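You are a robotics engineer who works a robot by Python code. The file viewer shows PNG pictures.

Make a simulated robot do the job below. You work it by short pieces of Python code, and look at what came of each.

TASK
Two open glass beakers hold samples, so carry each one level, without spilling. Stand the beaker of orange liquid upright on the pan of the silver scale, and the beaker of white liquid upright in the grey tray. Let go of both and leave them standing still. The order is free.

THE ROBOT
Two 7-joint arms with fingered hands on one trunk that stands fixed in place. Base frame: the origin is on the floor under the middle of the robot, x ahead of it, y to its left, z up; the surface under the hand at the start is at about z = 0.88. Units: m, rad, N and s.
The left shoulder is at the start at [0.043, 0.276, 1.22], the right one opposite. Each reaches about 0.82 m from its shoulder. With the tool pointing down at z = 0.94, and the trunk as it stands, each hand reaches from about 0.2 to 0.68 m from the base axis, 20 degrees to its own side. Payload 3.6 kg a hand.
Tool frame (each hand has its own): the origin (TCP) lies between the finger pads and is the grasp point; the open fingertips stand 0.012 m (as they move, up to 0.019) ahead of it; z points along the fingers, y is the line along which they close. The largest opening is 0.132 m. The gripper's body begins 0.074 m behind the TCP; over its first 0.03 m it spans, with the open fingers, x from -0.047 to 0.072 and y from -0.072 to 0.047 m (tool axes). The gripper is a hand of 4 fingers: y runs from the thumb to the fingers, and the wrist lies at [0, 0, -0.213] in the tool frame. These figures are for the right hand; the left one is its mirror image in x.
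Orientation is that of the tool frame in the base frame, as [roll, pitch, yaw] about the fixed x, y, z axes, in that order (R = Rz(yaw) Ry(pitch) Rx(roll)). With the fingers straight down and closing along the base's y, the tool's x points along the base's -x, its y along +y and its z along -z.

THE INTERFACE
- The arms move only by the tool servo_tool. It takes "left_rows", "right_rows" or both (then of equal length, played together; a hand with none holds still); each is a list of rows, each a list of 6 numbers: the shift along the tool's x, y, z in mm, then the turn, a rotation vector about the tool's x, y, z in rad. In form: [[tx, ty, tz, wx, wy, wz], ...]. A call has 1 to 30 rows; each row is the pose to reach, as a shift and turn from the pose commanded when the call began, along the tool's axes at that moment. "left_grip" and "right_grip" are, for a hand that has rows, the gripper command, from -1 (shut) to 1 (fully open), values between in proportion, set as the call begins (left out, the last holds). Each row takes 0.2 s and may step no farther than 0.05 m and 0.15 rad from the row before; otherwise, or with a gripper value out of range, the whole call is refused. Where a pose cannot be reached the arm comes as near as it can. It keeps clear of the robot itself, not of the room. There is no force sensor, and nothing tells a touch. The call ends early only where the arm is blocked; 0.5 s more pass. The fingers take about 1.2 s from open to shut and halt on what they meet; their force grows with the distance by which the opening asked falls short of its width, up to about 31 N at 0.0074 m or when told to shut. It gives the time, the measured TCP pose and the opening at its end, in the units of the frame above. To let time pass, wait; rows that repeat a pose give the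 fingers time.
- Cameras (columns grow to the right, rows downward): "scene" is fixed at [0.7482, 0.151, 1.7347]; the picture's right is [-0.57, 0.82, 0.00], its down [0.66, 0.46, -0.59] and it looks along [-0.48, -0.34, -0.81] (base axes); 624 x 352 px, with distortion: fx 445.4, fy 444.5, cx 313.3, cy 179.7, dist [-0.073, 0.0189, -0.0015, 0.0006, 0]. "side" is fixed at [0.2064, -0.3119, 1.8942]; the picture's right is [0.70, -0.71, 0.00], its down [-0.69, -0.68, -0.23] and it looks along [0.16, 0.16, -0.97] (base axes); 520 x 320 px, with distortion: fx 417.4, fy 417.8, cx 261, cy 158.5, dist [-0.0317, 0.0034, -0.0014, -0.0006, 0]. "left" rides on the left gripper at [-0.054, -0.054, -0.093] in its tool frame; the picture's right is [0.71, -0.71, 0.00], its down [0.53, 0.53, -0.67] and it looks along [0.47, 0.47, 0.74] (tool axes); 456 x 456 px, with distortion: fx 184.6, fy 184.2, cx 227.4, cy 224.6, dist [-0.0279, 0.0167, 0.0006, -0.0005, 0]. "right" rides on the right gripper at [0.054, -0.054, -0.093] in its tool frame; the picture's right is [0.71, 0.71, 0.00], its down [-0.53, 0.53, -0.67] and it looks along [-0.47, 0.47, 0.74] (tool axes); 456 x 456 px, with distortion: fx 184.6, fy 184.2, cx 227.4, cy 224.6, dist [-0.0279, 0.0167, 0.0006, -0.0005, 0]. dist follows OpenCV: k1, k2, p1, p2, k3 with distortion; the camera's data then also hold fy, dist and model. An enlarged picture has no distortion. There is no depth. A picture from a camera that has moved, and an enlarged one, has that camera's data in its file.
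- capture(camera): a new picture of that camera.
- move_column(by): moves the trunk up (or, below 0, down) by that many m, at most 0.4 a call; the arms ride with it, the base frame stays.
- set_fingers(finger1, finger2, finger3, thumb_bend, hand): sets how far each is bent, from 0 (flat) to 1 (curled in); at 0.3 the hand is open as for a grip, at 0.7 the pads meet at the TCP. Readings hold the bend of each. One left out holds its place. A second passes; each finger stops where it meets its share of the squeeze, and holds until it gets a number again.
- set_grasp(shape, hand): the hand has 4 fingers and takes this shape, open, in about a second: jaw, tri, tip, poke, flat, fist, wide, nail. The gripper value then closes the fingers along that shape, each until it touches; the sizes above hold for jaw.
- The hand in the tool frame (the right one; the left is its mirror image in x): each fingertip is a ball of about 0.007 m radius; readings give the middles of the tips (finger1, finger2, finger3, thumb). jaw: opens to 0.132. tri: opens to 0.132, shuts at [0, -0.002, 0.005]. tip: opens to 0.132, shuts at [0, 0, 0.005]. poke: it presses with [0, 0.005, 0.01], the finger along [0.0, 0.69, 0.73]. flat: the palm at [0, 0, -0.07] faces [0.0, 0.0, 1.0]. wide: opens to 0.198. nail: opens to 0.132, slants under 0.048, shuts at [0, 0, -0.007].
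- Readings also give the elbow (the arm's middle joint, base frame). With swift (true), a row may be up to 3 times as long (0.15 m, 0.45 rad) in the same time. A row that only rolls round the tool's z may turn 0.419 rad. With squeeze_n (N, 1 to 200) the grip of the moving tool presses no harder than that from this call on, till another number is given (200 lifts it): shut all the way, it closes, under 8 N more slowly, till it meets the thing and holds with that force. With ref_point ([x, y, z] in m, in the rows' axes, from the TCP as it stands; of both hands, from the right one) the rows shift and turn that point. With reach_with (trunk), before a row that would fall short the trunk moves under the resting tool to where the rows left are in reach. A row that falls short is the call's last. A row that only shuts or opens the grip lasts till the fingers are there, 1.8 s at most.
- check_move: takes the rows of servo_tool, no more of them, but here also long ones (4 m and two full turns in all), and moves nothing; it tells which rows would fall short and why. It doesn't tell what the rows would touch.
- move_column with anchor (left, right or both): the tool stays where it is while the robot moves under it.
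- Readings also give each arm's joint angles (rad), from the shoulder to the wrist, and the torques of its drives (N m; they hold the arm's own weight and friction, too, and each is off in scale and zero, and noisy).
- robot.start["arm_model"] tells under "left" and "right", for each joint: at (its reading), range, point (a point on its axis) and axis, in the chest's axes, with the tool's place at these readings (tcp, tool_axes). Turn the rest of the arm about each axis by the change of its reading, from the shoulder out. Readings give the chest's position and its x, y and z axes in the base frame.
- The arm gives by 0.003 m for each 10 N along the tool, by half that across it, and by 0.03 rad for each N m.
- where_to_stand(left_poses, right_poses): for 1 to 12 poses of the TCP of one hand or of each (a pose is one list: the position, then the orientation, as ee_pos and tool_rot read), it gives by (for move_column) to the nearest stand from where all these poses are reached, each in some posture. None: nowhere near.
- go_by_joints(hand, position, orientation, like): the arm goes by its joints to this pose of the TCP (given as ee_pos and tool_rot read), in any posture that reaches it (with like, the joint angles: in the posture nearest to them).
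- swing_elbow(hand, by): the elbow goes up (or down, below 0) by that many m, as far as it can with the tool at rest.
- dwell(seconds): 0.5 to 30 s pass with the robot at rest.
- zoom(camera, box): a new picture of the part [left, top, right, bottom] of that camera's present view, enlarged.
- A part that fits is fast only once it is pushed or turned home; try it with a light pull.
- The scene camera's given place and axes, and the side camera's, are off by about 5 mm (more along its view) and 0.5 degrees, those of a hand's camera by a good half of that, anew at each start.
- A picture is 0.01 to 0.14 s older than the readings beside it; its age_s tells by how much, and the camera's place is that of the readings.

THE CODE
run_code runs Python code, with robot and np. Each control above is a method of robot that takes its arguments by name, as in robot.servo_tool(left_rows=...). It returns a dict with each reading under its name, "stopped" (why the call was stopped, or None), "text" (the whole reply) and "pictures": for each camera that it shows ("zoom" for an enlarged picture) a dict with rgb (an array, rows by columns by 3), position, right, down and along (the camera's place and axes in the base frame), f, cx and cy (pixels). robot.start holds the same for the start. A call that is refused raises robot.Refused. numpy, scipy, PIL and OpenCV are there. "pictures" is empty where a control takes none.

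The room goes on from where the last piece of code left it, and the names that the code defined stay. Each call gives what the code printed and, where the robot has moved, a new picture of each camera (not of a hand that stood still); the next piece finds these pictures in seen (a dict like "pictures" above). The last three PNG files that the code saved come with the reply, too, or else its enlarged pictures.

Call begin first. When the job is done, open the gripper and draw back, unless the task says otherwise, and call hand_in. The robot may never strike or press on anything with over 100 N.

Request:
begin()

```text
The code runs in /workdir/runs/start0.
time: 0.0
left_ee_pos: [0.4182, 0.0304, 1.1387]
left_tool_rot: [3.141, -0.001, -3.14]
left_opening: 0.1319
left_shape: jaw
left_bend: [0.3, 0.3, 0.3, 0.3]
left_fingertips: [[-0.0735, 0.0002, 0.0052], [-0.0002, 0.0732, 0.005], [0.0728, 0.0001, 0.0047], [0.0005, -0.0728, 0.0054]]
left_joint angles: [1.656, 0.496, -0.995, 1.566, -1.443, 1.864, -0.131]
left_joint torques: [15.45, 3.23, 5.62, -0.59, -0.07, -0.03, 0.03]
left_elbow: [0.3547, 0.2983, 1.268]
right_ee_pos: [0.3899, -0.3982, 1.1155]
right_tool_rot: [3.141, -0.002, 3.141]
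right_opening: 0.1318
right_shape: jaw
right_bend: [0.3, 0.3, 0.3, 0.3]
right_fingertips: [[0.072, -0.0006, 0.0047], [-0.0003, 0.0717, 0.0053], [-0.0727, -0.0003, 0.0052], [0.0, -0.073, 0.0051]]
right_joint angles: [1.004, 1.461, -0.571, 1.937, -1.379, 1.878, 2.321]
right_joint torques: [8.92, 7.3, 5.47, -0.76, -0.04, 0.09, 0.02]
right_elbow: [0.1698, -0.5629, 1.2364]
trunk travel left (down, up): [-0.475, 0.201]
chest position: [0.0034, -0.0, 1.1976]
chest axes: [[0.9999, 0.0004, -0.0157], [-0.0004, 1.0, 0.0], [0.0157, 0.0, 0.9999]]
at 0 s; pictures: scene, right, left, side
```

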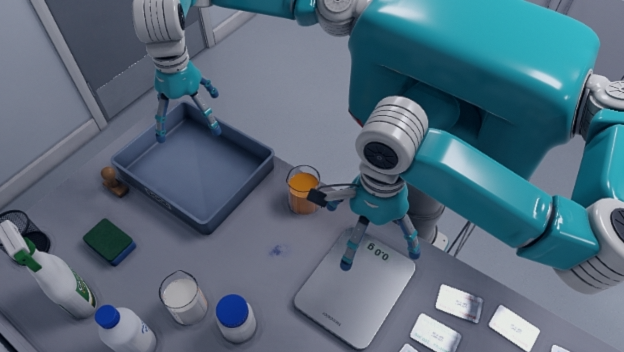

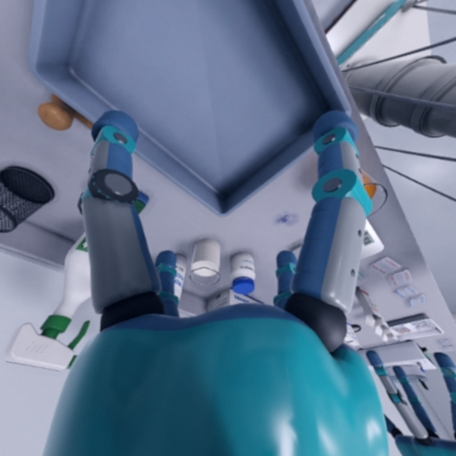

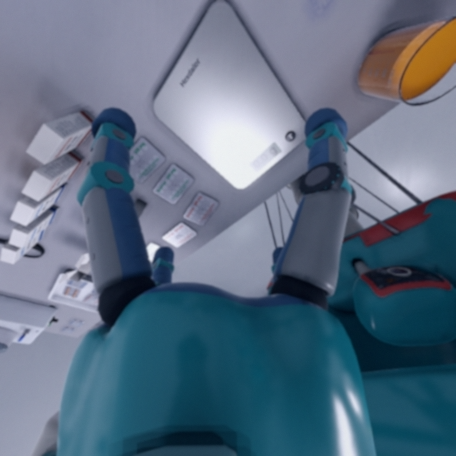

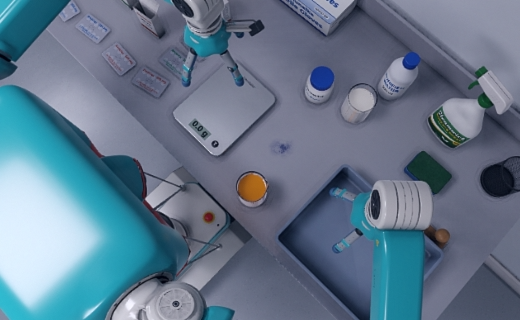

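```python
from PIL import Image
import json
print(robot.start.keys())
for k,v in robot.start['pictures'].items():
    print(k,{a:b for a,b in v.items() if a!='rgb'})
print(robot.start['arm_model'])
Z={}
Z['so']=robot.zoom(camera='scene',box=[264,150,344,230])['pictures']['zoom']
Z['sw']=robot.zoom(camera='scene',box=[135,255,235,345])['pictures']['zoom']
Z['do']=robot.zoom(camera='side',box=[215,155,290,225])['pictures']['zoom']
for k,v in Z.items():
    print(k,v['rgb'].shape,{a:b for a,b in v.items() if a!='rgb'})
```

```text
dict_keys(['stopped', 'text', 'time', 'left_ee_pos', 'left_tool_rot', 'left_opening', 'left_shape', 'left_bend', 'left_fingertips', 'left_joint angles', 'left_joint torques', 'left_elbow', 'right_ee_pos', 'right_tool_rot', 'right_opening', 'right_shape', 'right_bend', 'right_fingertips', 'right_joint angles', 'right_joint torques', 'right_elbow', 'trunk travel left (down, up)', 'chest position', 'chest axes', 'pictures', 'arm_model'])
scene {'position': array([0.7482, 0.151 , 1.7347]), 'right': array([-0.5744,  0.8186,  0.    ]), 'down': array([ 0.6625,  0.4649, -0.5873]), 'along': array([-0.4807, -0.3374, -0.8094]), 'f': 445.4, 'cx': 313.3, 'cy': 179.7, 'fy': 444.5, 'dist': array([-0.073 ,  0.0189, -0.0015,  0.0006,  0.    ]), 'model': 'radial', 'age_s': 0.116}
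right {'position': array([ 0.3376, -0.452 ,  1.2087]), 'right': array([-0.7071,  0.7071,  0.0014]), 'down': array([0.5266, 0.5253, 0.6683]), 'along': array([ 0.4719,  0.4733, -0.7438]), 'f': 184.6, 'cx': 227.4, 'cy': 224.6, 'fy': 184.2, 'dist': array([-0.0279,  0.0167,  0.0006, -0.0005,  0.    ]), 'model': 'radial', 'age_s': 0.095}
left {'position': array([ 0.4728, -0.025 ,  1.2308]), 'right': array([-0.7065, -0.7078,  0.0017]), 'down': array([-0.5255,  0.5262,  0.6686]), 'along': array([-0.4741,  0.4714, -0.7436]), 'f': 184.6, 'cx': 227.4, 'cy': 224.6, 'fy': 184.2, 'dist': array([-0.0279,  0.0167,  0.0006, -0.0005,  0.    ]), 'model': 'radial', 'age_s': 0.11}
side {'position': array([ 0.2064, -0.3119,  1.8942]), 'right': array([ 0.7001, -0.7141,  0.    ]), 'down': array([-0.695 , -0.6813, -0.2298]), 'along': array([ 0.1641,  0.1609, -0.9732]), 'f': 417.4, 'cx': 261.0, 'cy': 158.5, 'fy': 417.8, 'dist': array([-0.0317,  0.0034, -0.0014, -0.0006,  0.    ]), 'model': 'radial', 'age_s': 0.111}
{'left': {'at': [1.65702, 0.49637, -0.99397, 1.56573, -1.44251, 1.86331, -0.13073], 'range': [[-1.15192, 2.96706], [-0.40143, 2.56563], [-2.56563, 2.56563], [0.03491, 2.51327], [-2.86234, 2.86234], [-2.00713, 2.00713], [-3.00197, 3.00197]], 'point': [[0.0189, 0.2146, 0.0015], [0.0389, 0.2762, 0.0224], [0.1304, 0.2913, 0.0354], [0.3471, 0.2989, 0.0743], [0.3867, 0.2163, 0.105], [0.4104, 0.0303, 0.1619], [0.4112, 0.0303, 0.1069]], 'axis': [[0.0003, -0.9554, -0.2955], [-0.087, -0.2944, 0.9517], [-0.977, -0.1615, -0.1393], [0.1791, -0.2669, -0.9469], [-0.1206, 0.9493, -0.2904], [0.9913, 0.1307, 0.0156], [-0.0157, 0.0, 0.9999]], 'slides': [False, False, False, False, False, False, False], 'tcp': [0.4137, 0.0303, -0.051], 'tool_axes': [[-0.9999, -0.0004, -0.0157], [-0.0004, 1.0, 0.0], [0.0157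, 0.0, -0.9999]]}, 'right': {'at': [1.00374, 1.46067, -0.57072, 1.93662, -1.37881, 1.87815, 2.32181], 'range': [[-1.15192, 2.96706], [-0.40143, 2.56563], [-2.56563, 2.56563], [0.03491, 2.51327], [-2.86234, 2.86234], [-2.00713, 2.00713], [-3.00197, 3.00197]], 'point': [[0.0189, -0.2145, 0.0015], [0.0359, -0.2798, 0.0104], [0.0674, -0.3677, 0.0167], [0.1662, -0.5631, 0.0418], [0.2481, -0.5252, 0.0762], [0.3836, -0.3977, 0.1376], [0.3845, -0.3977, 0.0826]], 'axis': [[-0.0003, -0.9553, 0.2956], [-0.5364, -0.2493, -0.8063], [0.3363, -0.9394, 0.0667], [-0.3616, -0.0634, 0.9302], [0.6917, 0.6507, 0.3133], [-0.6826, 0.7307, -0.0105], [0.0154, 0.0, -0.9999]], 'slides': [False, False, False, False, False, False, False], 'tcp': [0.3869, -0.3977, -0.0753], 'tool_axes': [[-0.9999, -0.0004, -0.0154], [-0.0004, 1.0, 0.0], [0.0154, 0.0, -0.9999]]}}
so (350, 624, 3) {'position': array([0.7482, 0.151 , 1.7347]), 'right': array([-0.5744,  0.8186,  0.    ]), 'down': array([ 0.6625,  0.4649, -0.5873]), 'along': array([-0.4807, -0.3374, -0.8094]), 'f': 1943.4, 'cx': 352.6, 'cy': 129.7, 'age_s': 0.116}
sw (350, 624, 3) {'position': array([0.7482, 0.151 , 1.7347]), 'right': array([-0.5744,  0.8186,  0.    ]), 'down': array([ 0.6625,  0.4649, -0.5873]), 'along': array([-0.4807, -0.3374, -0.8094]), 'f': 1663.5, 'cx': 799.7, 'cy': -283.6, 'age_s': 0.116}
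do (321, 520, 3) {'position': array([ 0.2064, -0.3119,  1.8942]), 'right': array([ 0.7001, -0.7141,  0.    ]), 'down': array([-0.695 , -0.6813, -0.2298]), 'along': array([ 0.1641,  0.1609, -0.9732]), 'f': 1912.8, 'cx': 298.8, 'cy': 15.9, 'age_s': 0.111}
at 0 s; pictures: 002_zoom.png, 003_zoom.png, 004_zoom.png
```

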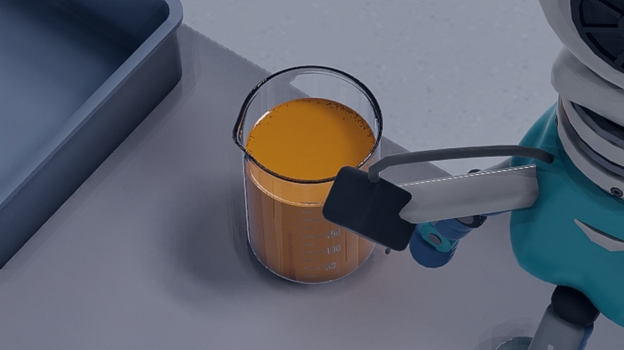

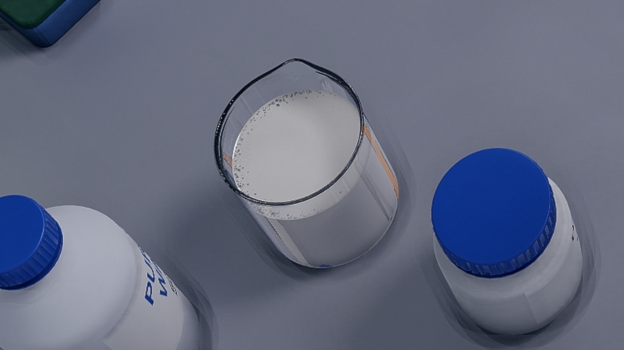

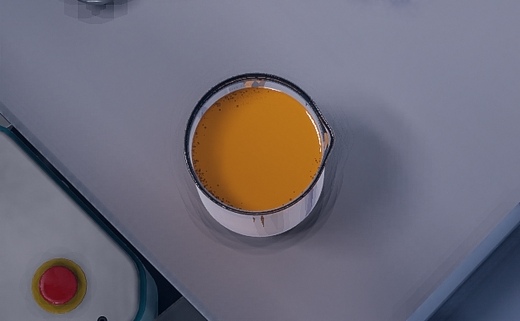

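```python
Z['dw']=robot.zoom(camera='side',box=[295,45,425,130])['pictures']['zoom']
Z['ds']=robot.zoom(camera='side',box=[160,50,290,165])['pictures']['zoom']
Z['st']=robot.zoom(camera='scene',box=[90,90,290,240])['pictures']['zoom']
for k,v in Z.items():
    print(k,v['rgb'].shape,v['f'],v['cx'],v['cy'])
```

```text
so (350, 624, 3) 1943.4 352.6 129.7
sw (350, 624, 3) 1663.5 799.7 -283.6
do (321, 520, 3) 1912.8 298.8 15.9
dw (321, 520, 3) 1566.5 -113.9 427.8
ds (321, 520, 3) 1163.3 360.5 302.7
st (350, 624, 3) 1016.6 598.8 208.8
at 0 s; pictures: 005_zoom.png, 006_zoom.png, 007_zoom.png
```

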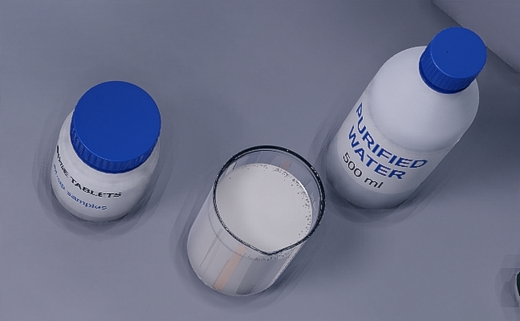

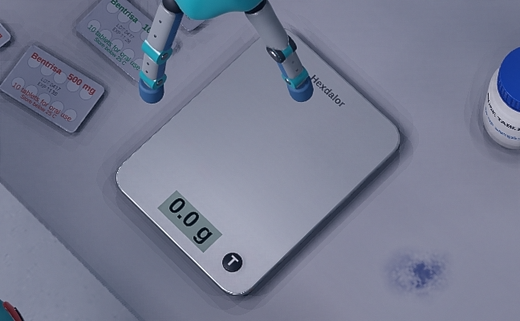

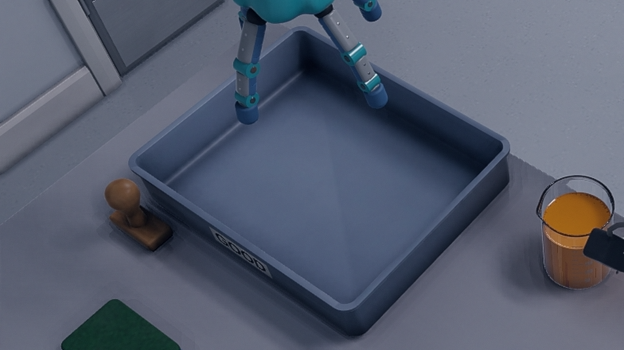

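```python
import cv2
from scipy.optimize import least_squares
from scipy.spatial.transform import Rotation as Rot
def ray(c,u,v):
    if 'dist' in c:
        K=np.array([[c['f'],0,c['cx']],[0,c['fy'],c['cy']],[0,0,1]])
        x,y=cv2.undistortPoints(np.array([[[u,v]]],float),K,np.array(c['dist']))[0,0]
    else:
        x,y=(u-c['cx'])/c['f'],(v-c['cy'])/c['f']
    d=c['right']*x+c['down']*y+c['along']
    return np.array(c['position']),d/np.linalg.norm(d)
def onz(c,u,v,z):
    p,d=ray(c,u,v); return p+d*(z-p[2])/d[2]
def tri(*obs):
    A=np.zeros((3,3));b=np.zeros(3);rs=[ray(*o) for o in obs]
    for p,d in rs:
        M=np.eye(3)-np.outer(d,d);A+=M;b+=M@p
    x=np.linalg.solve(A,b)
    return x.round(4),[round(float(np.linalg.norm(np.cross(x-p,d))),4) for p,d in rs]
def proj(c,P):
    P=np.atleast_2d(P)-c['position']
    X=np.stack([P@c['right'],P@c['down'],P@c['along']],1)
    x,y=X[:,0]/X[:,2],X[:,1]/X[:,2]
    if 'dist' in c:
        k1,k2,p1,p2,k3=c['dist'];r2=x*x+y*y;s=1+k1*r2+k2*r2*r2
        x,y=x*s+2*p1*x*y+p2*(r2+2*x*x),y*s+p1*(r2+2*y*y)+2*p2*x*y
    return np.stack([x*c['f']+c['cx'],y*c.get('fy',c['f'])+c['cy']],1)
S=robot.start['pictures']
print('orange rim',tri((Z['so'],312,124),(Z['do'],256,143)))
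print('orange spout',tri((Z['so'],235,137),(Z['do'],333,137)))
print('white rim',tri((Z['sw'],290,133),(Z['dw'],269,200)))
print('white spout',tri((Z['sw'],296,60),(Z['dw'],269,255)))
print('pill cap',tri((Z['sw'],491,206),(Z['dw'],117,120)))
print('water cap',tri((Z['sw'],0,232),(Z['dw'],458,53)))
print('stain',tri((S['scene'],278,251),(S['side'],281,148)))
print('tray corner',tri((S['scene'],205,226),(S['side'],345,166)))
print('tray corner',tri((S['scene'],274,153),(S['side'],277,237)))
for uv in [(130,163),(303,26),(510,145),(348,311)]: print('tray',onz(Z['st'],*uv,0.93))
print('scale',tri((S['scene'],293,300),(S['side'],275,98)))
print('scale',tri((S['scene'],416,266),(S['side'],173,113)))
for uv in [(113,175),(240,298),(404,138),(290,25)]: print('scale',onz(Z['ds'],*uv,0.90))
for k,c,pts in [('o','do',[(186,143),(256,75),(256,212)]),('o','so',[(382,120),(310,67),(310,182)]),('w','dw',[(213,200),(324,200),(269,147)])]:
    print(k,c,[onz(Z[c],*p,0.975).round(4) for p in pts])
```

```text
orange rim (array([ 0.3017, -0.1878,  0.9674]), [0.0009, 0.0009])
orange spout (array([ 0.3302, -0.213 ,  0.9688]), [0.0007, 0.0007])
white rim (array([ 0.6368, -0.2276,  0.9671]), [0.0, 0.0])
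white spout (array([ 0.6084, -0.2517,  0.9688]), [0.0001, 0.0001])
pill cap (array([ 0.6087, -0.1233,  0.97  ]), [0.0001, 0.0001])
water cap (array([ 0.7478, -0.2545,  1.0477]), [0.0014, 0.0014])
stain (array([ 0.4343, -0.1608,  0.8725]), [0.001, 0.001])
tray corner (array([ 0.4965, -0.3062,  0.9221]), [0.0014, 0.0014])
tray corner (array([ 0.2619, -0.3052,  0.9309]), [0.0023, 0.0023])
tray [ 0.49570723 -0.60528809  0.93      ]
tray [ 0.25346878 -0.6026934   0.93      ]
tray [ 0.2564447  -0.30531659  0.93      ]
tray [ 0.49580206 -0.30545849  0.93      ]
scale (array([ 0.5119, -0.0627,  0.899 ]), [0.0004, 0.0004])
scale (array([0.304 , 0.0988, 0.8863]), [0.0006, 0.0006])
scale [0.30230081 0.09462005 0.9       ]
scale [ 0.30291718 -0.06891831  0.9       ]
scale [ 0.51150656 -0.06811727  0.9       ]
scale [0.51773494 0.08521491 0.9       ]
o do [array([ 0.2777, -0.1652,  0.975 ]), array([ 0.3254, -0.1658,  0.975 ]), array([ 0.2776, -0.2132,  0.975 ])]
o so [array([ 0.2841, -0.1574,  0.975 ]), array([ 0.2778, -0.2049,  0.975 ]), array([ 0.3337, -0.1646,  0.975 ])]
w dw [array([ 0.6087, -0.2034,  0.975 ]), array([ 0.6572, -0.2529,  0.975 ]), array([ 0.6599, -0.2049,  0.975 ])]
at 0 s; pictures: none, as the robot has not moved
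```

```python
last=dict(robot.start)
RD=np.diag([-1.,1,-1])
def Rd(yaw=0): return Rot.from_euler('z',yaw,degrees=True).as_matrix()@RD
def pose(h): return np.array(last[h+'_ee_pos']),Rot.from_euler('xyz',last[h+'_tool_rot']).as_matrix()
def upd(r):
    last.update({k:v for k,v in r.items() if k not in('pictures',)}); return r
def mkrows(h,p,R=None,n=None,v=0.08,w=0.4):
    p0,R0=pose(h)
    d=R0.T@(np.array(p)-p0); rv=np.zeros(3) if R is None else Rot.from_matrix(R0.T@R).as_rotvec()
    if n is None: n=int(np.clip(np.ceil(max(np.linalg.norm(d)/v,np.linalg.norm(rv)/w)/0.2),3,30))
    s=(1-np.cos(np.pi*np.arange(1,n+1)/n))/2
    return [list(map(float,np.r_[d*1000*k,rv*k])) for k in s]
def show(h):
    p,R=pose(h)
    print(h,'t',last['time'],p,'rot err',Rot.from_matrix(R@RD.T).as_rotvec(degrees=True).round(2),'open',last[h+'_opening'],'q',last[h+'_joint angles'],'elbow',last[h+'_elbow'],'stopped',last['stopped'])
def move(h,p,R=None,n=None,v=0.08,w=0.4,grip=None,**kw):
    a={h+'_rows':mkrows(h,p,R,n,v,w)}
    if grip is not None: a[h+'_grip']=grip
    r=upd(robot.servo_tool(**a,**kw)); show(h); return r
def chk(h,pts,R=None):
    p0,R0=pose(h); rv=np.zeros(3) if R is None else Rot.from_matrix(R0.T@R).as_rotvec()
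    rows=[list(map(float,np.r_[R0.T@(np.array(p)-p0)*1000,rv])) for p in pts]
    print(robot.check_move(**{h+'_rows':rows})['text'])
chk('left',[(0.40,0.28,1.14)],RD)
chk('right',[(0.637,-0.228,1.1),(0.637,-0.228,0.93),(0.637,-0.228,1.06),(0.38,-0.45,1.06),(0.38,-0.45,0.93)],RD)
chk('right',[(0.302,-0.188,1.1),(0.302,-0.188,0.93),(0.302,-0.188,1.0),(0.42,0.015,1.0),(0.42,0.015,0.95)],RD)
e=[np.pi,0,np.pi]
print(robot.where_to_stand(right_poses=[[0.637,-0.228,1.08]+e,[0.637,-0.228,0.93]+e,[0.38,-0.45,1.06]+e,[0.38,-0.45,0.93]+e])['text'])
```

```text
every row is in reach
left fingertips at the last pose, as now bent (base frame): [[0.472, 0.28, 1.136], [0.399, 0.353, 1.136], [0.326, 0.28, 1.136], [0.399, 0.207, 1.136]]
every row is in reach
right fingertips at the last pose, as now bent (base frame): [[0.308, -0.45, 0.925], [0.38, -0.378, 0.925], [0.452, -0.45, 0.926], [0.38, -0.523, 0.926]]
right hand would fall short: row 2, 4, 5 (row 2: joint 3, 7 at its end (1 is at the shoulder); short by 0.033 m and 0.0 rad; the last pose is in reach with the trunk moved by 0.05 m; with reach_with the robot looks for a place from which the rows are in reach)
right fingertips at the last pose, as now bent (base frame): [[0.348, 0.015, 0.945], [0.42, 0.087, 0.945], [0.492, 0.015, 0.945], [0.42, -0.058, 0.945]]
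by: None
at 0 s; pictures: scene, side
```

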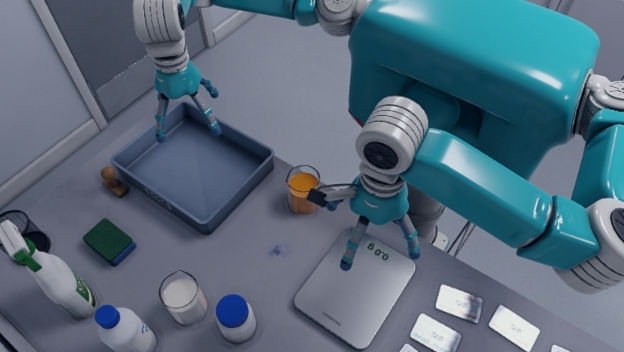

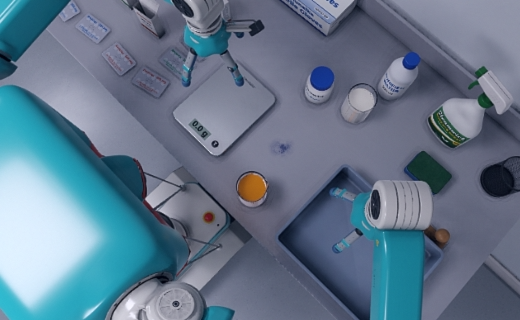

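```python
P=[(0.302,-0.188,1.1),(0.302,-0.188,0.93),(0.302,-0.188,1.0),(0.42,0.015,1.0),(0.42,0.015,0.95)]
for yaw in (90,179): 
    print('right',yaw);chk('right',P,Rd(yaw))
for yaw in (0,-90): 
    print('left',yaw);chk('left',P,Rd(yaw))
move('left',(0.40,0.28,1.15),RD,v=0.12)
```

```text
right 90
right hand would fall short: row 4, 5 (row 4: the arm would meet the other arm; short by 0.084 m and 0.0 rad; the last pose is in reach with the trunk moved by 0.1 m; with reach_with the robot looks for a place from which the rows are in reach)
right fingertips at the last pose, as now bent (base frame): [[0.42, -0.057, 0.945], [0.348, 0.015, 0.945], [0.42, 0.087, 0.945], [0.493, 0.015, 0.945]]
right 179
right hand would fall short: row 4, 5 (row 4: the arm would meet the other arm; short by 0.081 m and 0.0 rad; the last pose is in reach with the trunk moved by 0.1 m; with reach_with the robot looks for a place from which the rows are in reach)
right fingertips at the last pose, as now bent (base frame): [[0.492, 0.014, 0.945], [0.419, -0.057, 0.945], [0.348, 0.017, 0.945], [0.421, 0.088, 0.945]]
left 0
left hand would fall short: row 1, 2, 3, 4 (row 1: the arm would meet the robot's body; short by 0.061 m and 0.0 rad; another posture of the arm reaches the last pose; with reach_with the robot looks for a place from which the rows are in reach)
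left fingertips at the last pose, as now bent (base frame): [[0.492, 0.015, 0.946], [0.419, 0.088, 0.946], [0.346, 0.015, 0.946], [0.419, -0.058, 0.946]]
left -90
left hand would fall short: row 1, 2, 3, 4 (row 1: the arm would meet the robot's body; short by 0.057 m and 0.349 rad; another posture of the arm reaches the last pose; with reach_with the robot looks for a place from which the rows are in reach)
left fingertips at the last pose, as now bent (base frame): [[0.419, -0.058, 0.946], [0.492, 0.015, 0.946], [0.419, 0.088, 0.946], [0.346, 0.015, 0.946]]
left t 3.3 [0.3977 0.2801 1.1505] rot err [0.03 0.17 0.09] open 0.1319 q [1.534, 1.29, -1.031, 1.957, -1.234, 1.782, -0.51] elbow [0.2406, 0.5096, 1.2957] stopped None
at 3 s; pictures: scene, left, side
```

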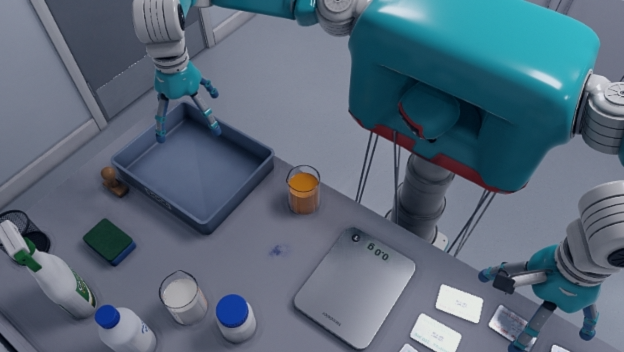

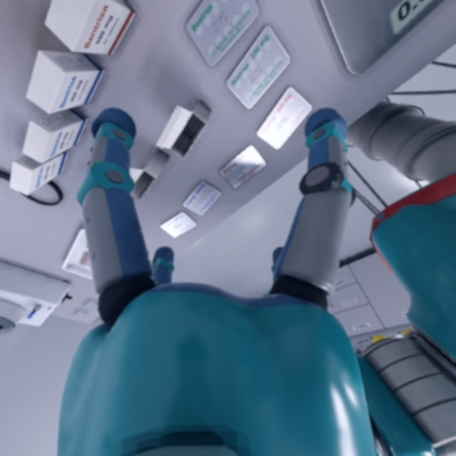

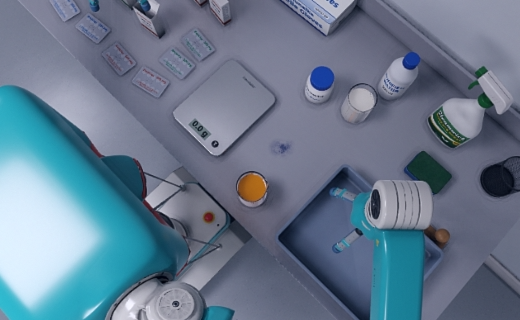

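```python
print('spray neck',tri((S['scene'],27,259),(S['side'],486,101)))
print('spray head',tri((S['scene'],10,235),(S['side'],495,88)))
print('spray base',onz(S['side'],448,125,0.88))
chk('right',P,Rd(90))
move('right',(0.57,-0.24,1.10),RD,v=0.1)
move('right',(0.635,-0.228,1.08),RD,v=0.06,grip=0.55)
print(last['chest position'],last['right_fingertips'])
```

```text
spray neck (array([ 0.7666, -0.4276,  1.0693]), [0.0022, 0.0022])
spray head (array([ 0.7536, -0.416 ,  1.1447]), [0.0021, 0.0021])
spray base [ 0.77569054 -0.42504899  0.88      ]
every row is in reach
right fingertips at the last pose, as now bent (base frame): [[0.42, -0.057, 0.946], [0.348, 0.015, 0.946], [0.419, 0.087, 0.946], [0.493, 0.015, 0.946]]
right t 6.7 [ 0.5697 -0.2395  1.1019] rot err [0.03 0.11 0.09] open 0.1318 q [1.566, 0.799, -1.133, 1.145, -1.524, 1.772, 2.25] elbow [0.3313, -0.3957, 1.257] stopped None
right t 8.4 [ 0.6349 -0.2276  1.0813] rot err [-0.03 -0.23  0.09] open 0.0971 q [1.656, 0.476, -1.199, 0.468, -1.597, 1.71, 1.895] elbow [0.3551, -0.2928, 1.2549] stopped None
[0.0044, -0.0011, 1.1948] [[0.057, 0.0004, 0.0052], [-0.0001, 0.057, 0.0052], [-0.0573, 0.0002, 0.0053], [0.0006, -0.0579, 0.0048]]
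at 8 s; pictures: scene, right, side
```

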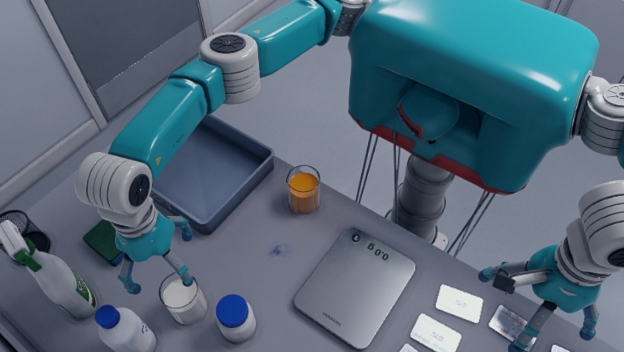

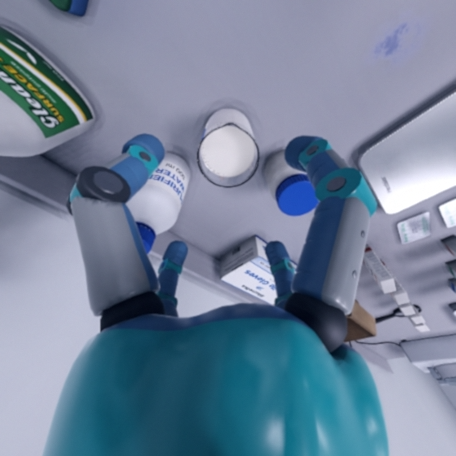

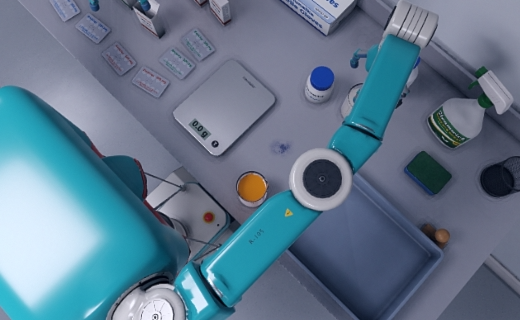

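```python
zA=robot.zoom(camera='right',box=[170,90,290,210])['pictures']['zoom']
move('right',(0.635,-0.228,1.01),RD,v=0.05)
zB=robot.zoom(camera='right',box=[150,100,310,260])['pictures']['zoom']
def circ(c,r,n=72):
    a=np.linspace(0,2*np.pi,n,endpoint=False); return np.stack([c[0]+r*np.cos(a),c[1]+r*np.sin(a),np.full(n,c[2])],1)
def overlay(c,Ps,fn):
    im=np.ascontiguousarray(c['rgb']).copy()
    for Pp in Ps:
        for u,v in proj(c,Pp): cv2.circle(im,(int(round(u)),int(round(v))),1,(255,0,0),-1)
    Image.fromarray(im).save(fn)
for z,n in((zA,'a.png'),(zB,'b.png')):
    overlay(z,[circ((0.6368,-0.2276,0.967),0.035,36),circ((0.6368,-0.2276,0.875),0.035,36)],n)
```

```text
right t 10.4 [ 0.6335 -0.229   1.0087] rot err [-0.03 -0.34 -0.03] open 0.0991 q [1.525, 0.503, -1.215, 0.602, -1.613, 1.595, 1.963] elbow [0.353, -0.3108, 1.2152] stopped None
at 10 s; pictures: scene, right, side, a.png, b.png
```

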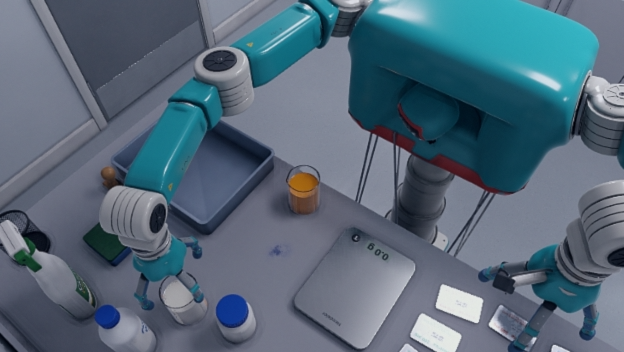

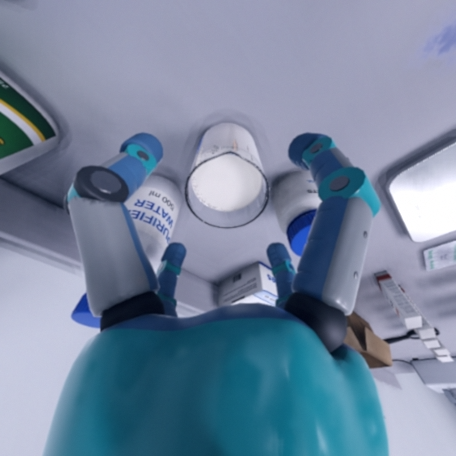

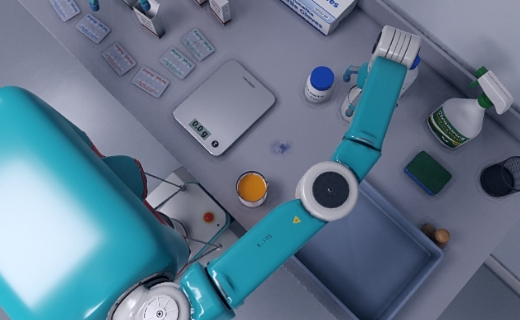

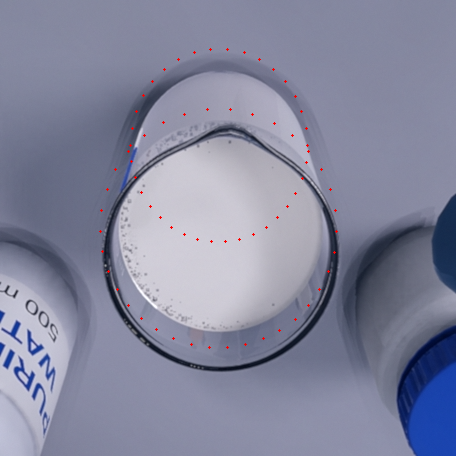

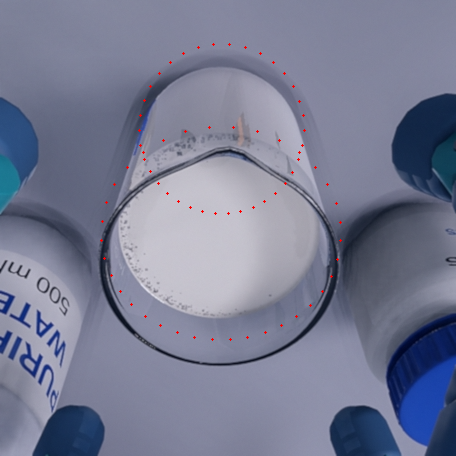

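```python
from scipy.ndimage import map_coordinates, gaussian_filter
def rimfit(cams,x0,spout,fixr=None,fixz=None,it=4,w=25):
    x=np.array(x0,float)
    a=np.linspace(0,2*np.pi,72,endpoint=False)
    keep=np.abs((np.degrees(a)-spout+180)%360-180)>35
    for k in range(it):
        obs=[]
        for c in cams:
            g=gaussian_filter(c['rgb'].astype(float).max(2),1.0)
            uv=proj(c,circ(x[:3],x[3])); cen=uv.mean(0)
            for (u,v),kk in zip(uv,keep):
                if not kk: continue
                n=np.array([u,v])-cen;n/=np.linalg.norm(n)
                t=np.arange(-w,w+.1,.5)
                val=map_coordinates(g,[v+t*n[1],u+t*n[0]],order=1,mode='nearest')
                i=val.argmin(); obs.append((c,*ray(c,u+t[i]*n[0],v+t[i]*n[1])))
        p=np.array([o[1] for o in obs]);d=np.array([o[2] for o in obs])
        def res(x):
            q=p+d*((x[2]-p[:,2])/d[:,2])[:,None]
            r=np.linalg.norm(q[:,:2]-x[:2],axis=1)-x[3]
            ex=[]
            if fixr: ex.append((x[3]-fixr)*100)
            if fixz: ex.append((x[2]-fixz)*100)
            return np.r_[r,ex]
        s=least_squares(res,x,loss='soft_l1',f_scale=0.0003);x=s.x;w=max(5,w/2)
    print(x.round(4),'med res',np.median(np.abs(s.fun)).round(5)); return x
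xw=rimfit([zA,zB],(0.641,-0.223,0.967,0.034),-140,w=15)
rimfit([Z['sw'],Z['dw']],(0.6368,-0.2276,0.967,0.034),-140,w=8)
rimfit([Z['so'],Z['do']],(0.3017,-0.1878,0.967,0.034),-41,w=8)
for z in(zA,zB): rimfit([z],xw,-140,fixr=0.0342,w=8)
overlay(zB,[circ(xw[:3],xw[3],36),circ((xw[0],xw[1],0.88),0.033,36)],'b.png')
# fingertips as seen in the hand camera, and the hand in the scene camera
p,R=pose('right'); tips=p+np.array(last['right_fingertips'])@R.T
zc=robot.zoom(camera='right',box=[100,100,360,360])['pictures']['zoom']
overlay(zc,[tips],'c.png')
zs=robot.zoom(camera='scene',box=[100,230,280,340])['pictures']['zoom']
overlay(zs,[tips,circ(xw[:3],xw[3],36)],'d.png')
```

```text
[ 0.6398 -0.2246  0.9763  0.0334] med res 0.0005
[ 0.6373 -0.2268  0.9687  0.0344] med res 0.00028
[ 0.3018 -0.1884  0.9677  0.0345] med res 0.0003
[ 0.6406 -0.2228  0.9717  0.0342] med res 1e-05
[ 0.6419 -0.2235  0.9729  0.0342] med res 0.00013
at 10 s; pictures: b.png, c.png, d.png
```

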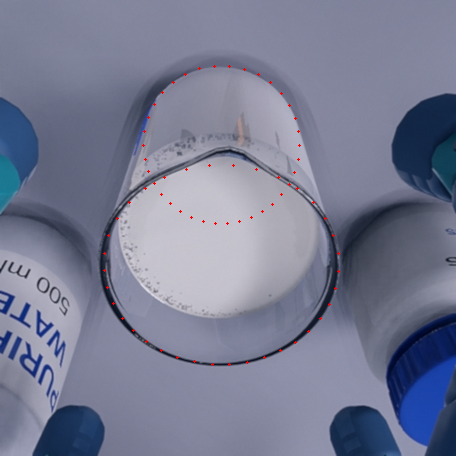

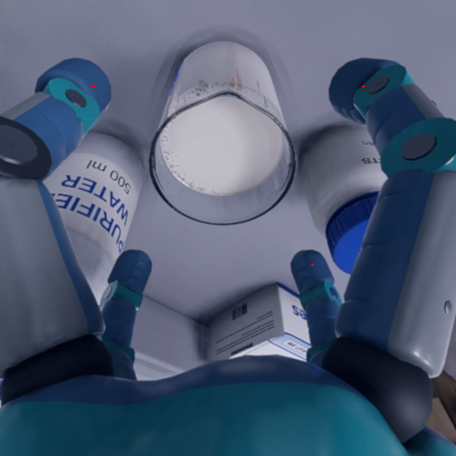

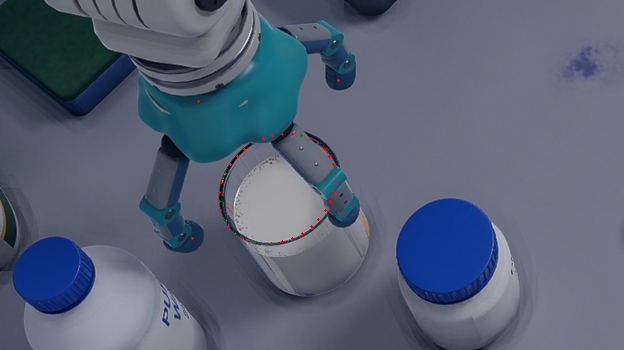

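```python
move('right',(0.639,-0.2245,1.0),RD,n=4)
move('right',(0.6395,-0.224,0.943),RD,v=0.03)
zc=robot.zoom(camera='right',box=[80,80,380,380])['pictures']['zoom']
zs=robot.zoom(camera='scene',box=[100,230,280,340])['pictures']['zoom']
```

```text
right t 11.5 [ 0.6403 -0.2231  0.9994] rot err [-0.26  0.34  0.03] open 0.0991 q [1.541, 0.419, -1.223, 0.442, -1.618, 1.587, 1.89] elbow [0.3545, -0.2851, 1.215] stopped None
right t 13.8 [ 0.6397 -0.2245  0.943 ] rot err [0.43 0.29 0.09] open 0.0991 q [1.461, 0.375, -1.236, 0.396, -1.625, 1.492, 1.862] elbow [0.3523, -0.2788, 1.1829] stopped None
at 14 s; pictures: scene, right, side, 031_zoom.png, 032_zoom.png
```

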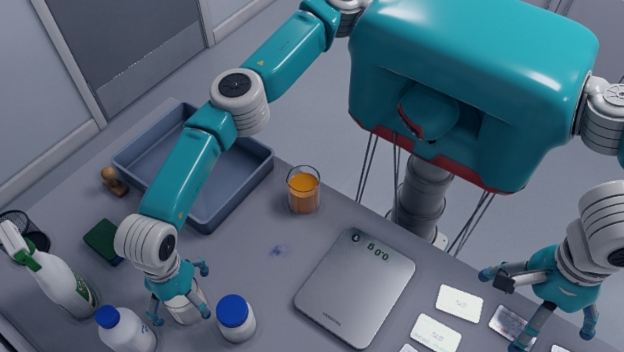

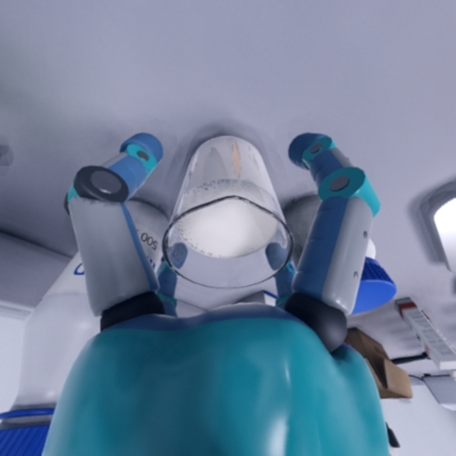

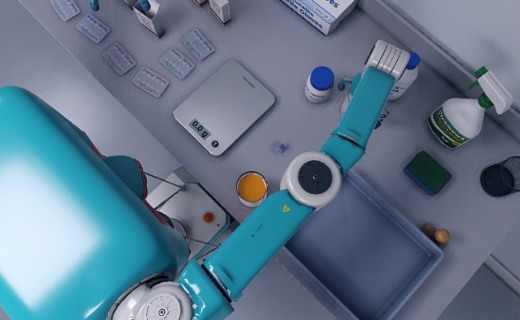

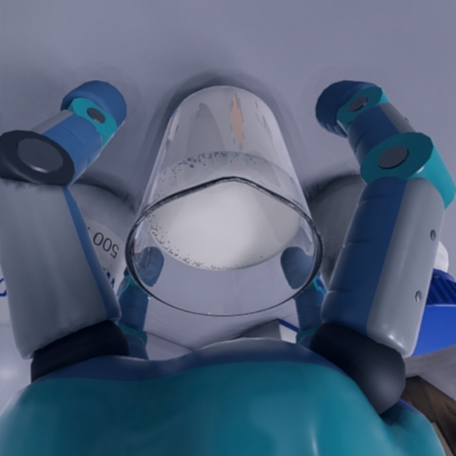

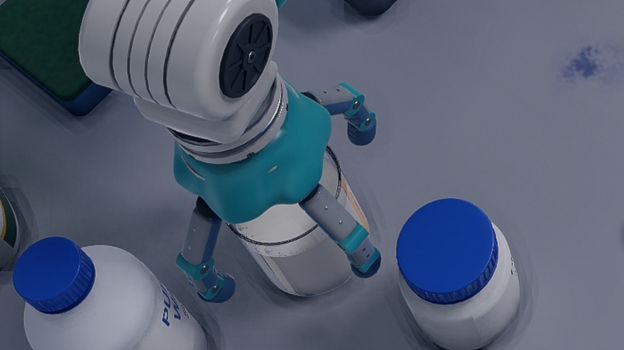

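```python
def grip(h,g,n=3,**kw):
    r=upd(robot.servo_tool(**{h+'_rows':[[0]*6]*n,h+'_grip':g},**kw)); show(h); print(last[h+'_fingertips'],last[h+'_bend']); return r
grip('right',0.2,squeeze_n=6)
zc=robot.zoom(camera='right',box=[80,80,380,380])['pictures']['zoom']
x=rimfit([zc],(0.641,-0.223,0.973,0.0342),-140,fixr=0.0342,w=10)
zs=robot.zoom(camera='scene',box=[100,230,280,340])['pictures']['zoom']
```

```text
right t 15.4 [ 0.6397 -0.2244  0.9429] rot err [0.43 0.29 0.09] open 0.0786 q [1.461, 0.375, -1.236, 0.396, -1.625, 1.492, 1.862] elbow [0.3523, -0.2788, 1.1829] stopped None
[[0.0466, 0.0005, 0.0048], [-0.0005, 0.0456, 0.0049], [-0.0464, 0.0001, 0.0055], [-0.0002, -0.046, 0.0047]] [0.46, 0.46, 0.46, 0.46]
[ 0.6415 -0.2217  0.9734  0.0342] med res 0.00022
at 15 s; pictures: scene, right, side, 035_zoom.png, 036_zoom.png
```

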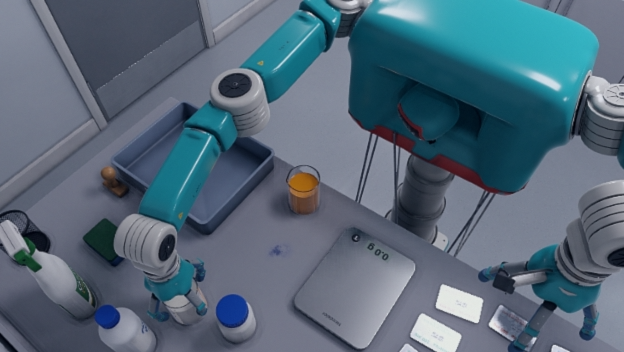

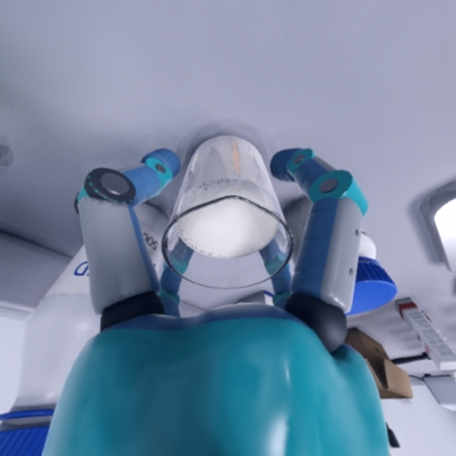

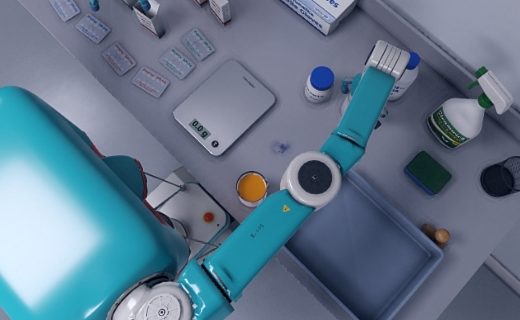

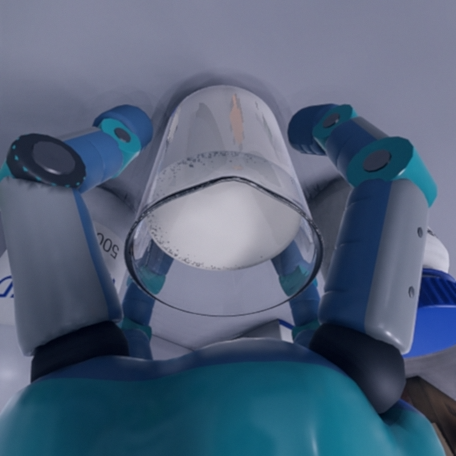

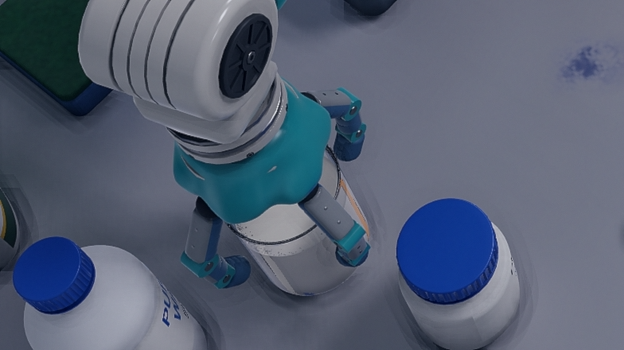

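```python
grip('right',-1,n=6,squeeze_n=5)
grip('right',-1,n=4,squeeze_n=18)
zc=robot.zoom(camera='right',box=[80,80,380,380])['pictures']['zoom']
x=rimfit([zc],(0.641,-0.223,0.973,0.0342),-140,fixr=0.0342,w=10)
zs=robot.zoom(camera='scene',box=[100,230,280,340])['pictures']['zoom']
gw=pose('right'); print(last['right_joint torques'])
```

```text
right t 17.5 [ 0.6398 -0.2243  0.9428] rot err [0.43 0.29 0.09] open 0.0629 q [1.461, 0.375, -1.236, 0.396, -1.625, 1.492, 1.862] elbow [0.3523, -0.2788, 1.1829] stopped None
[[0.0379, 0.0, 0.0047], [-0.0001, 0.04, 0.0052], [-0.0389, -0.0004, 0.005], [-0.0003, -0.0378, 0.0049]] [0.51, 0.5, 0.51, 0.51]
right t 18.4 [ 0.6379 -0.2236  0.9425] rot err [0.43 0.29 0.09] open 0.0617 q [1.461, 0.375, -1.236, 0.398, -1.625, 1.492, 1.862] elbow [0.3523, -0.2788, 1.1829] stopped None
[[0.0374, 0.0, 0.0052], [-0.0002, 0.039, 0.0046], [-0.0383, -0.0007, 0.0052], [0.0005, -0.0364, 0.0053]] [0.52, 0.51, 0.51, 0.52]
[ 0.6412 -0.2228  0.9742  0.0342] med res 0.00027
[17.94, 5.81, 2.7, 0.54, 0.03, 0.02, -0.02]
at 18 s; pictures: scene, right, side, 040_zoom.png, 041_zoom.png
```

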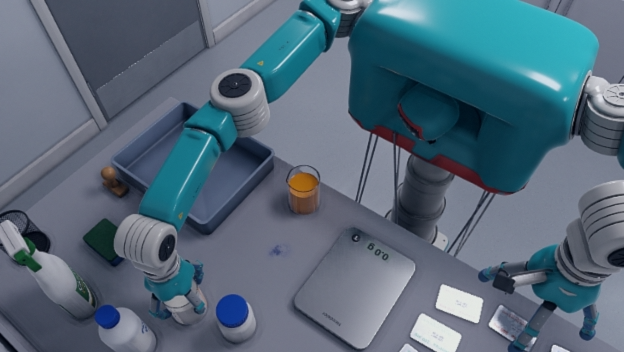

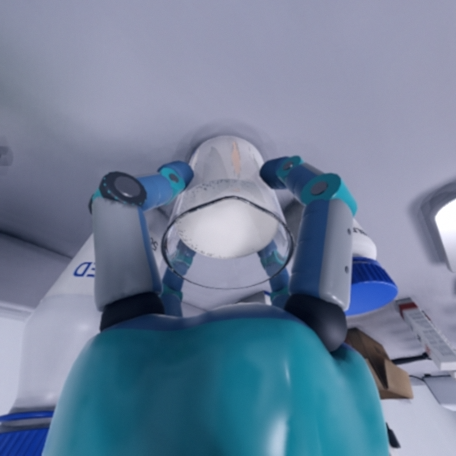

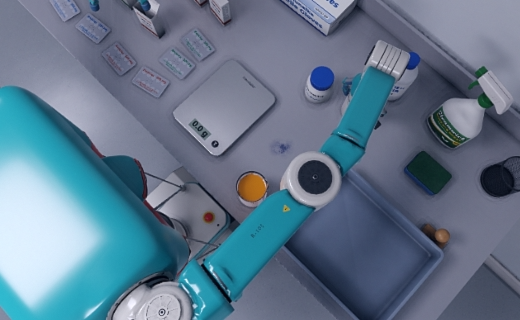

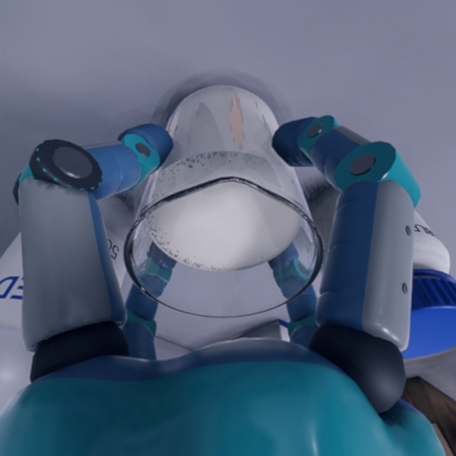

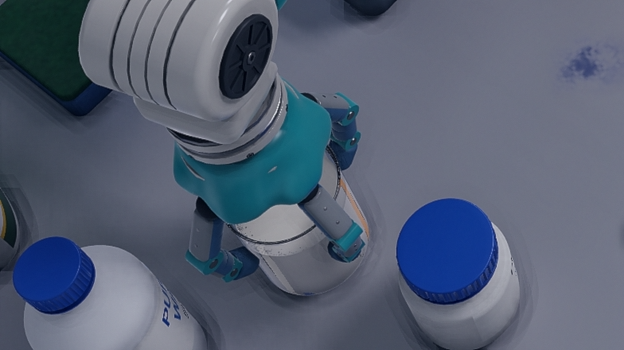

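```python
move('right',(0.638,-0.2238,0.965),RD,n=10)
zc=robot.zoom(camera='right',box=[80,80,380,380])['pictures']['zoom']
x=rimfit([zc],(0.641,-0.223,pose('right')[0][2]+0.0315,0.0342),-140,fixr=0.0342,w=10)
zs=robot.zoom(camera='scene',box=[100,230,280,340])['pictures']['zoom']
print(last['right_joint torques'],last['right_fingertips'])
```

```text
right t 20.9 [ 0.6395 -0.2257  0.9662] rot err [-0.02  0.17 -0.03] open 0.0617 q [1.487, 0.41, -1.236, 0.454, -1.621, 1.527, 1.894] elbow [0.3581, -0.2901, 1.1956] stopped None
[ 0.6413 -0.2229  0.9959  0.0342] med res 0.00047
[19.43, 5.45, 3.21, 0.04, -0.03, 0.07, 0.0] [[0.0374, 0.0, 0.0052], [-0.0002, 0.039, 0.0046], [-0.0383, -0.0007, 0.0052], [0.0005, -0.0364, 0.0053]]
at 21 s; pictures: scene, right, side, 044_zoom.png, 045_zoom.png
```

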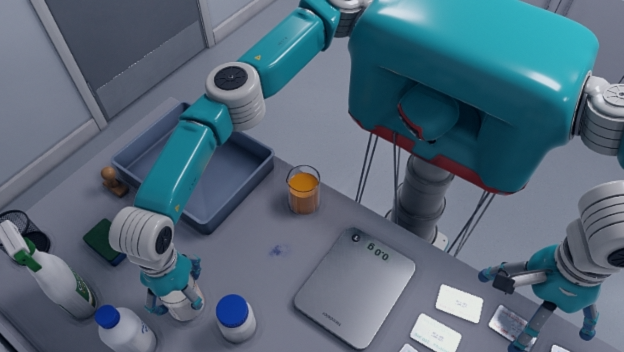

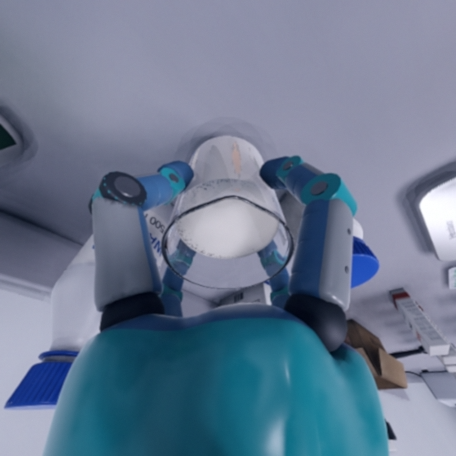

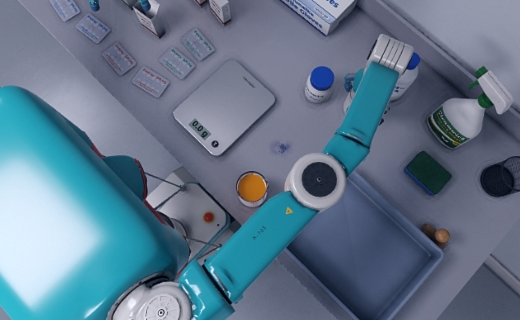

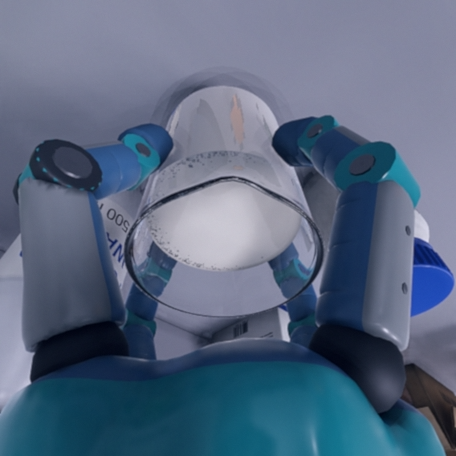

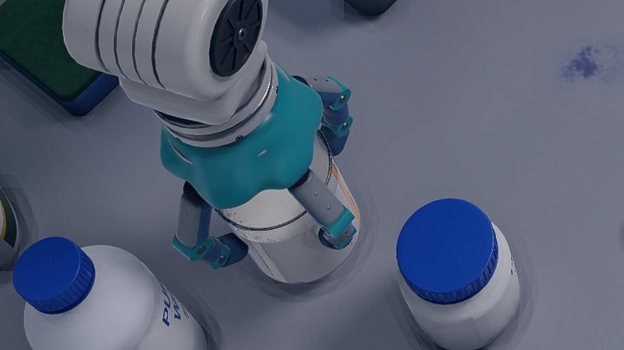

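```python
move('right',(0.632,-0.228,1.035),RD,n=15)
chk('right',[(0.5,-0.34,1.035),(0.378,-0.45,1.035),(0.378,-0.45,0.945)],RD)
move('right',(0.378,-0.45,1.035),RD,n=30)
zc=robot.zoom(camera='right',box=[80,80,380,380])['pictures']['zoom']
zs=robot.zoom(camera='scene',box=[90,70,290,240])['pictures']['zoom']
```

```text
right t 24.4 [ 0.6312 -0.2262  1.0342] rot err [-0.15 -0.52  0.09] open 0.0617 q [1.56, 0.534, -1.216, 0.654, -1.595, 1.632, 1.998] elbow [0.3529, -0.3184, 1.231] stopped None
every row is in reach
right fingertips at the last pose, as now bent (base frame): [[0.34, -0.449, 0.941], [0.377, -0.41, 0.94], [0.415, -0.449, 0.94], [0.377, -0.485, 0.94]]
right t 30.9 [ 0.3772 -0.4483  1.0368] rot err [-0.15  0.17 -0.03] open 0.0616 q [1.105, 1.707, -1.066, 1.983, -1.374, 1.471, 2.126] elbow [0.1185, -0.5772, 1.2739] stopped None
at 31 s; pictures: scene, right, side, 050_zoom.png, 051_zoom.png
```

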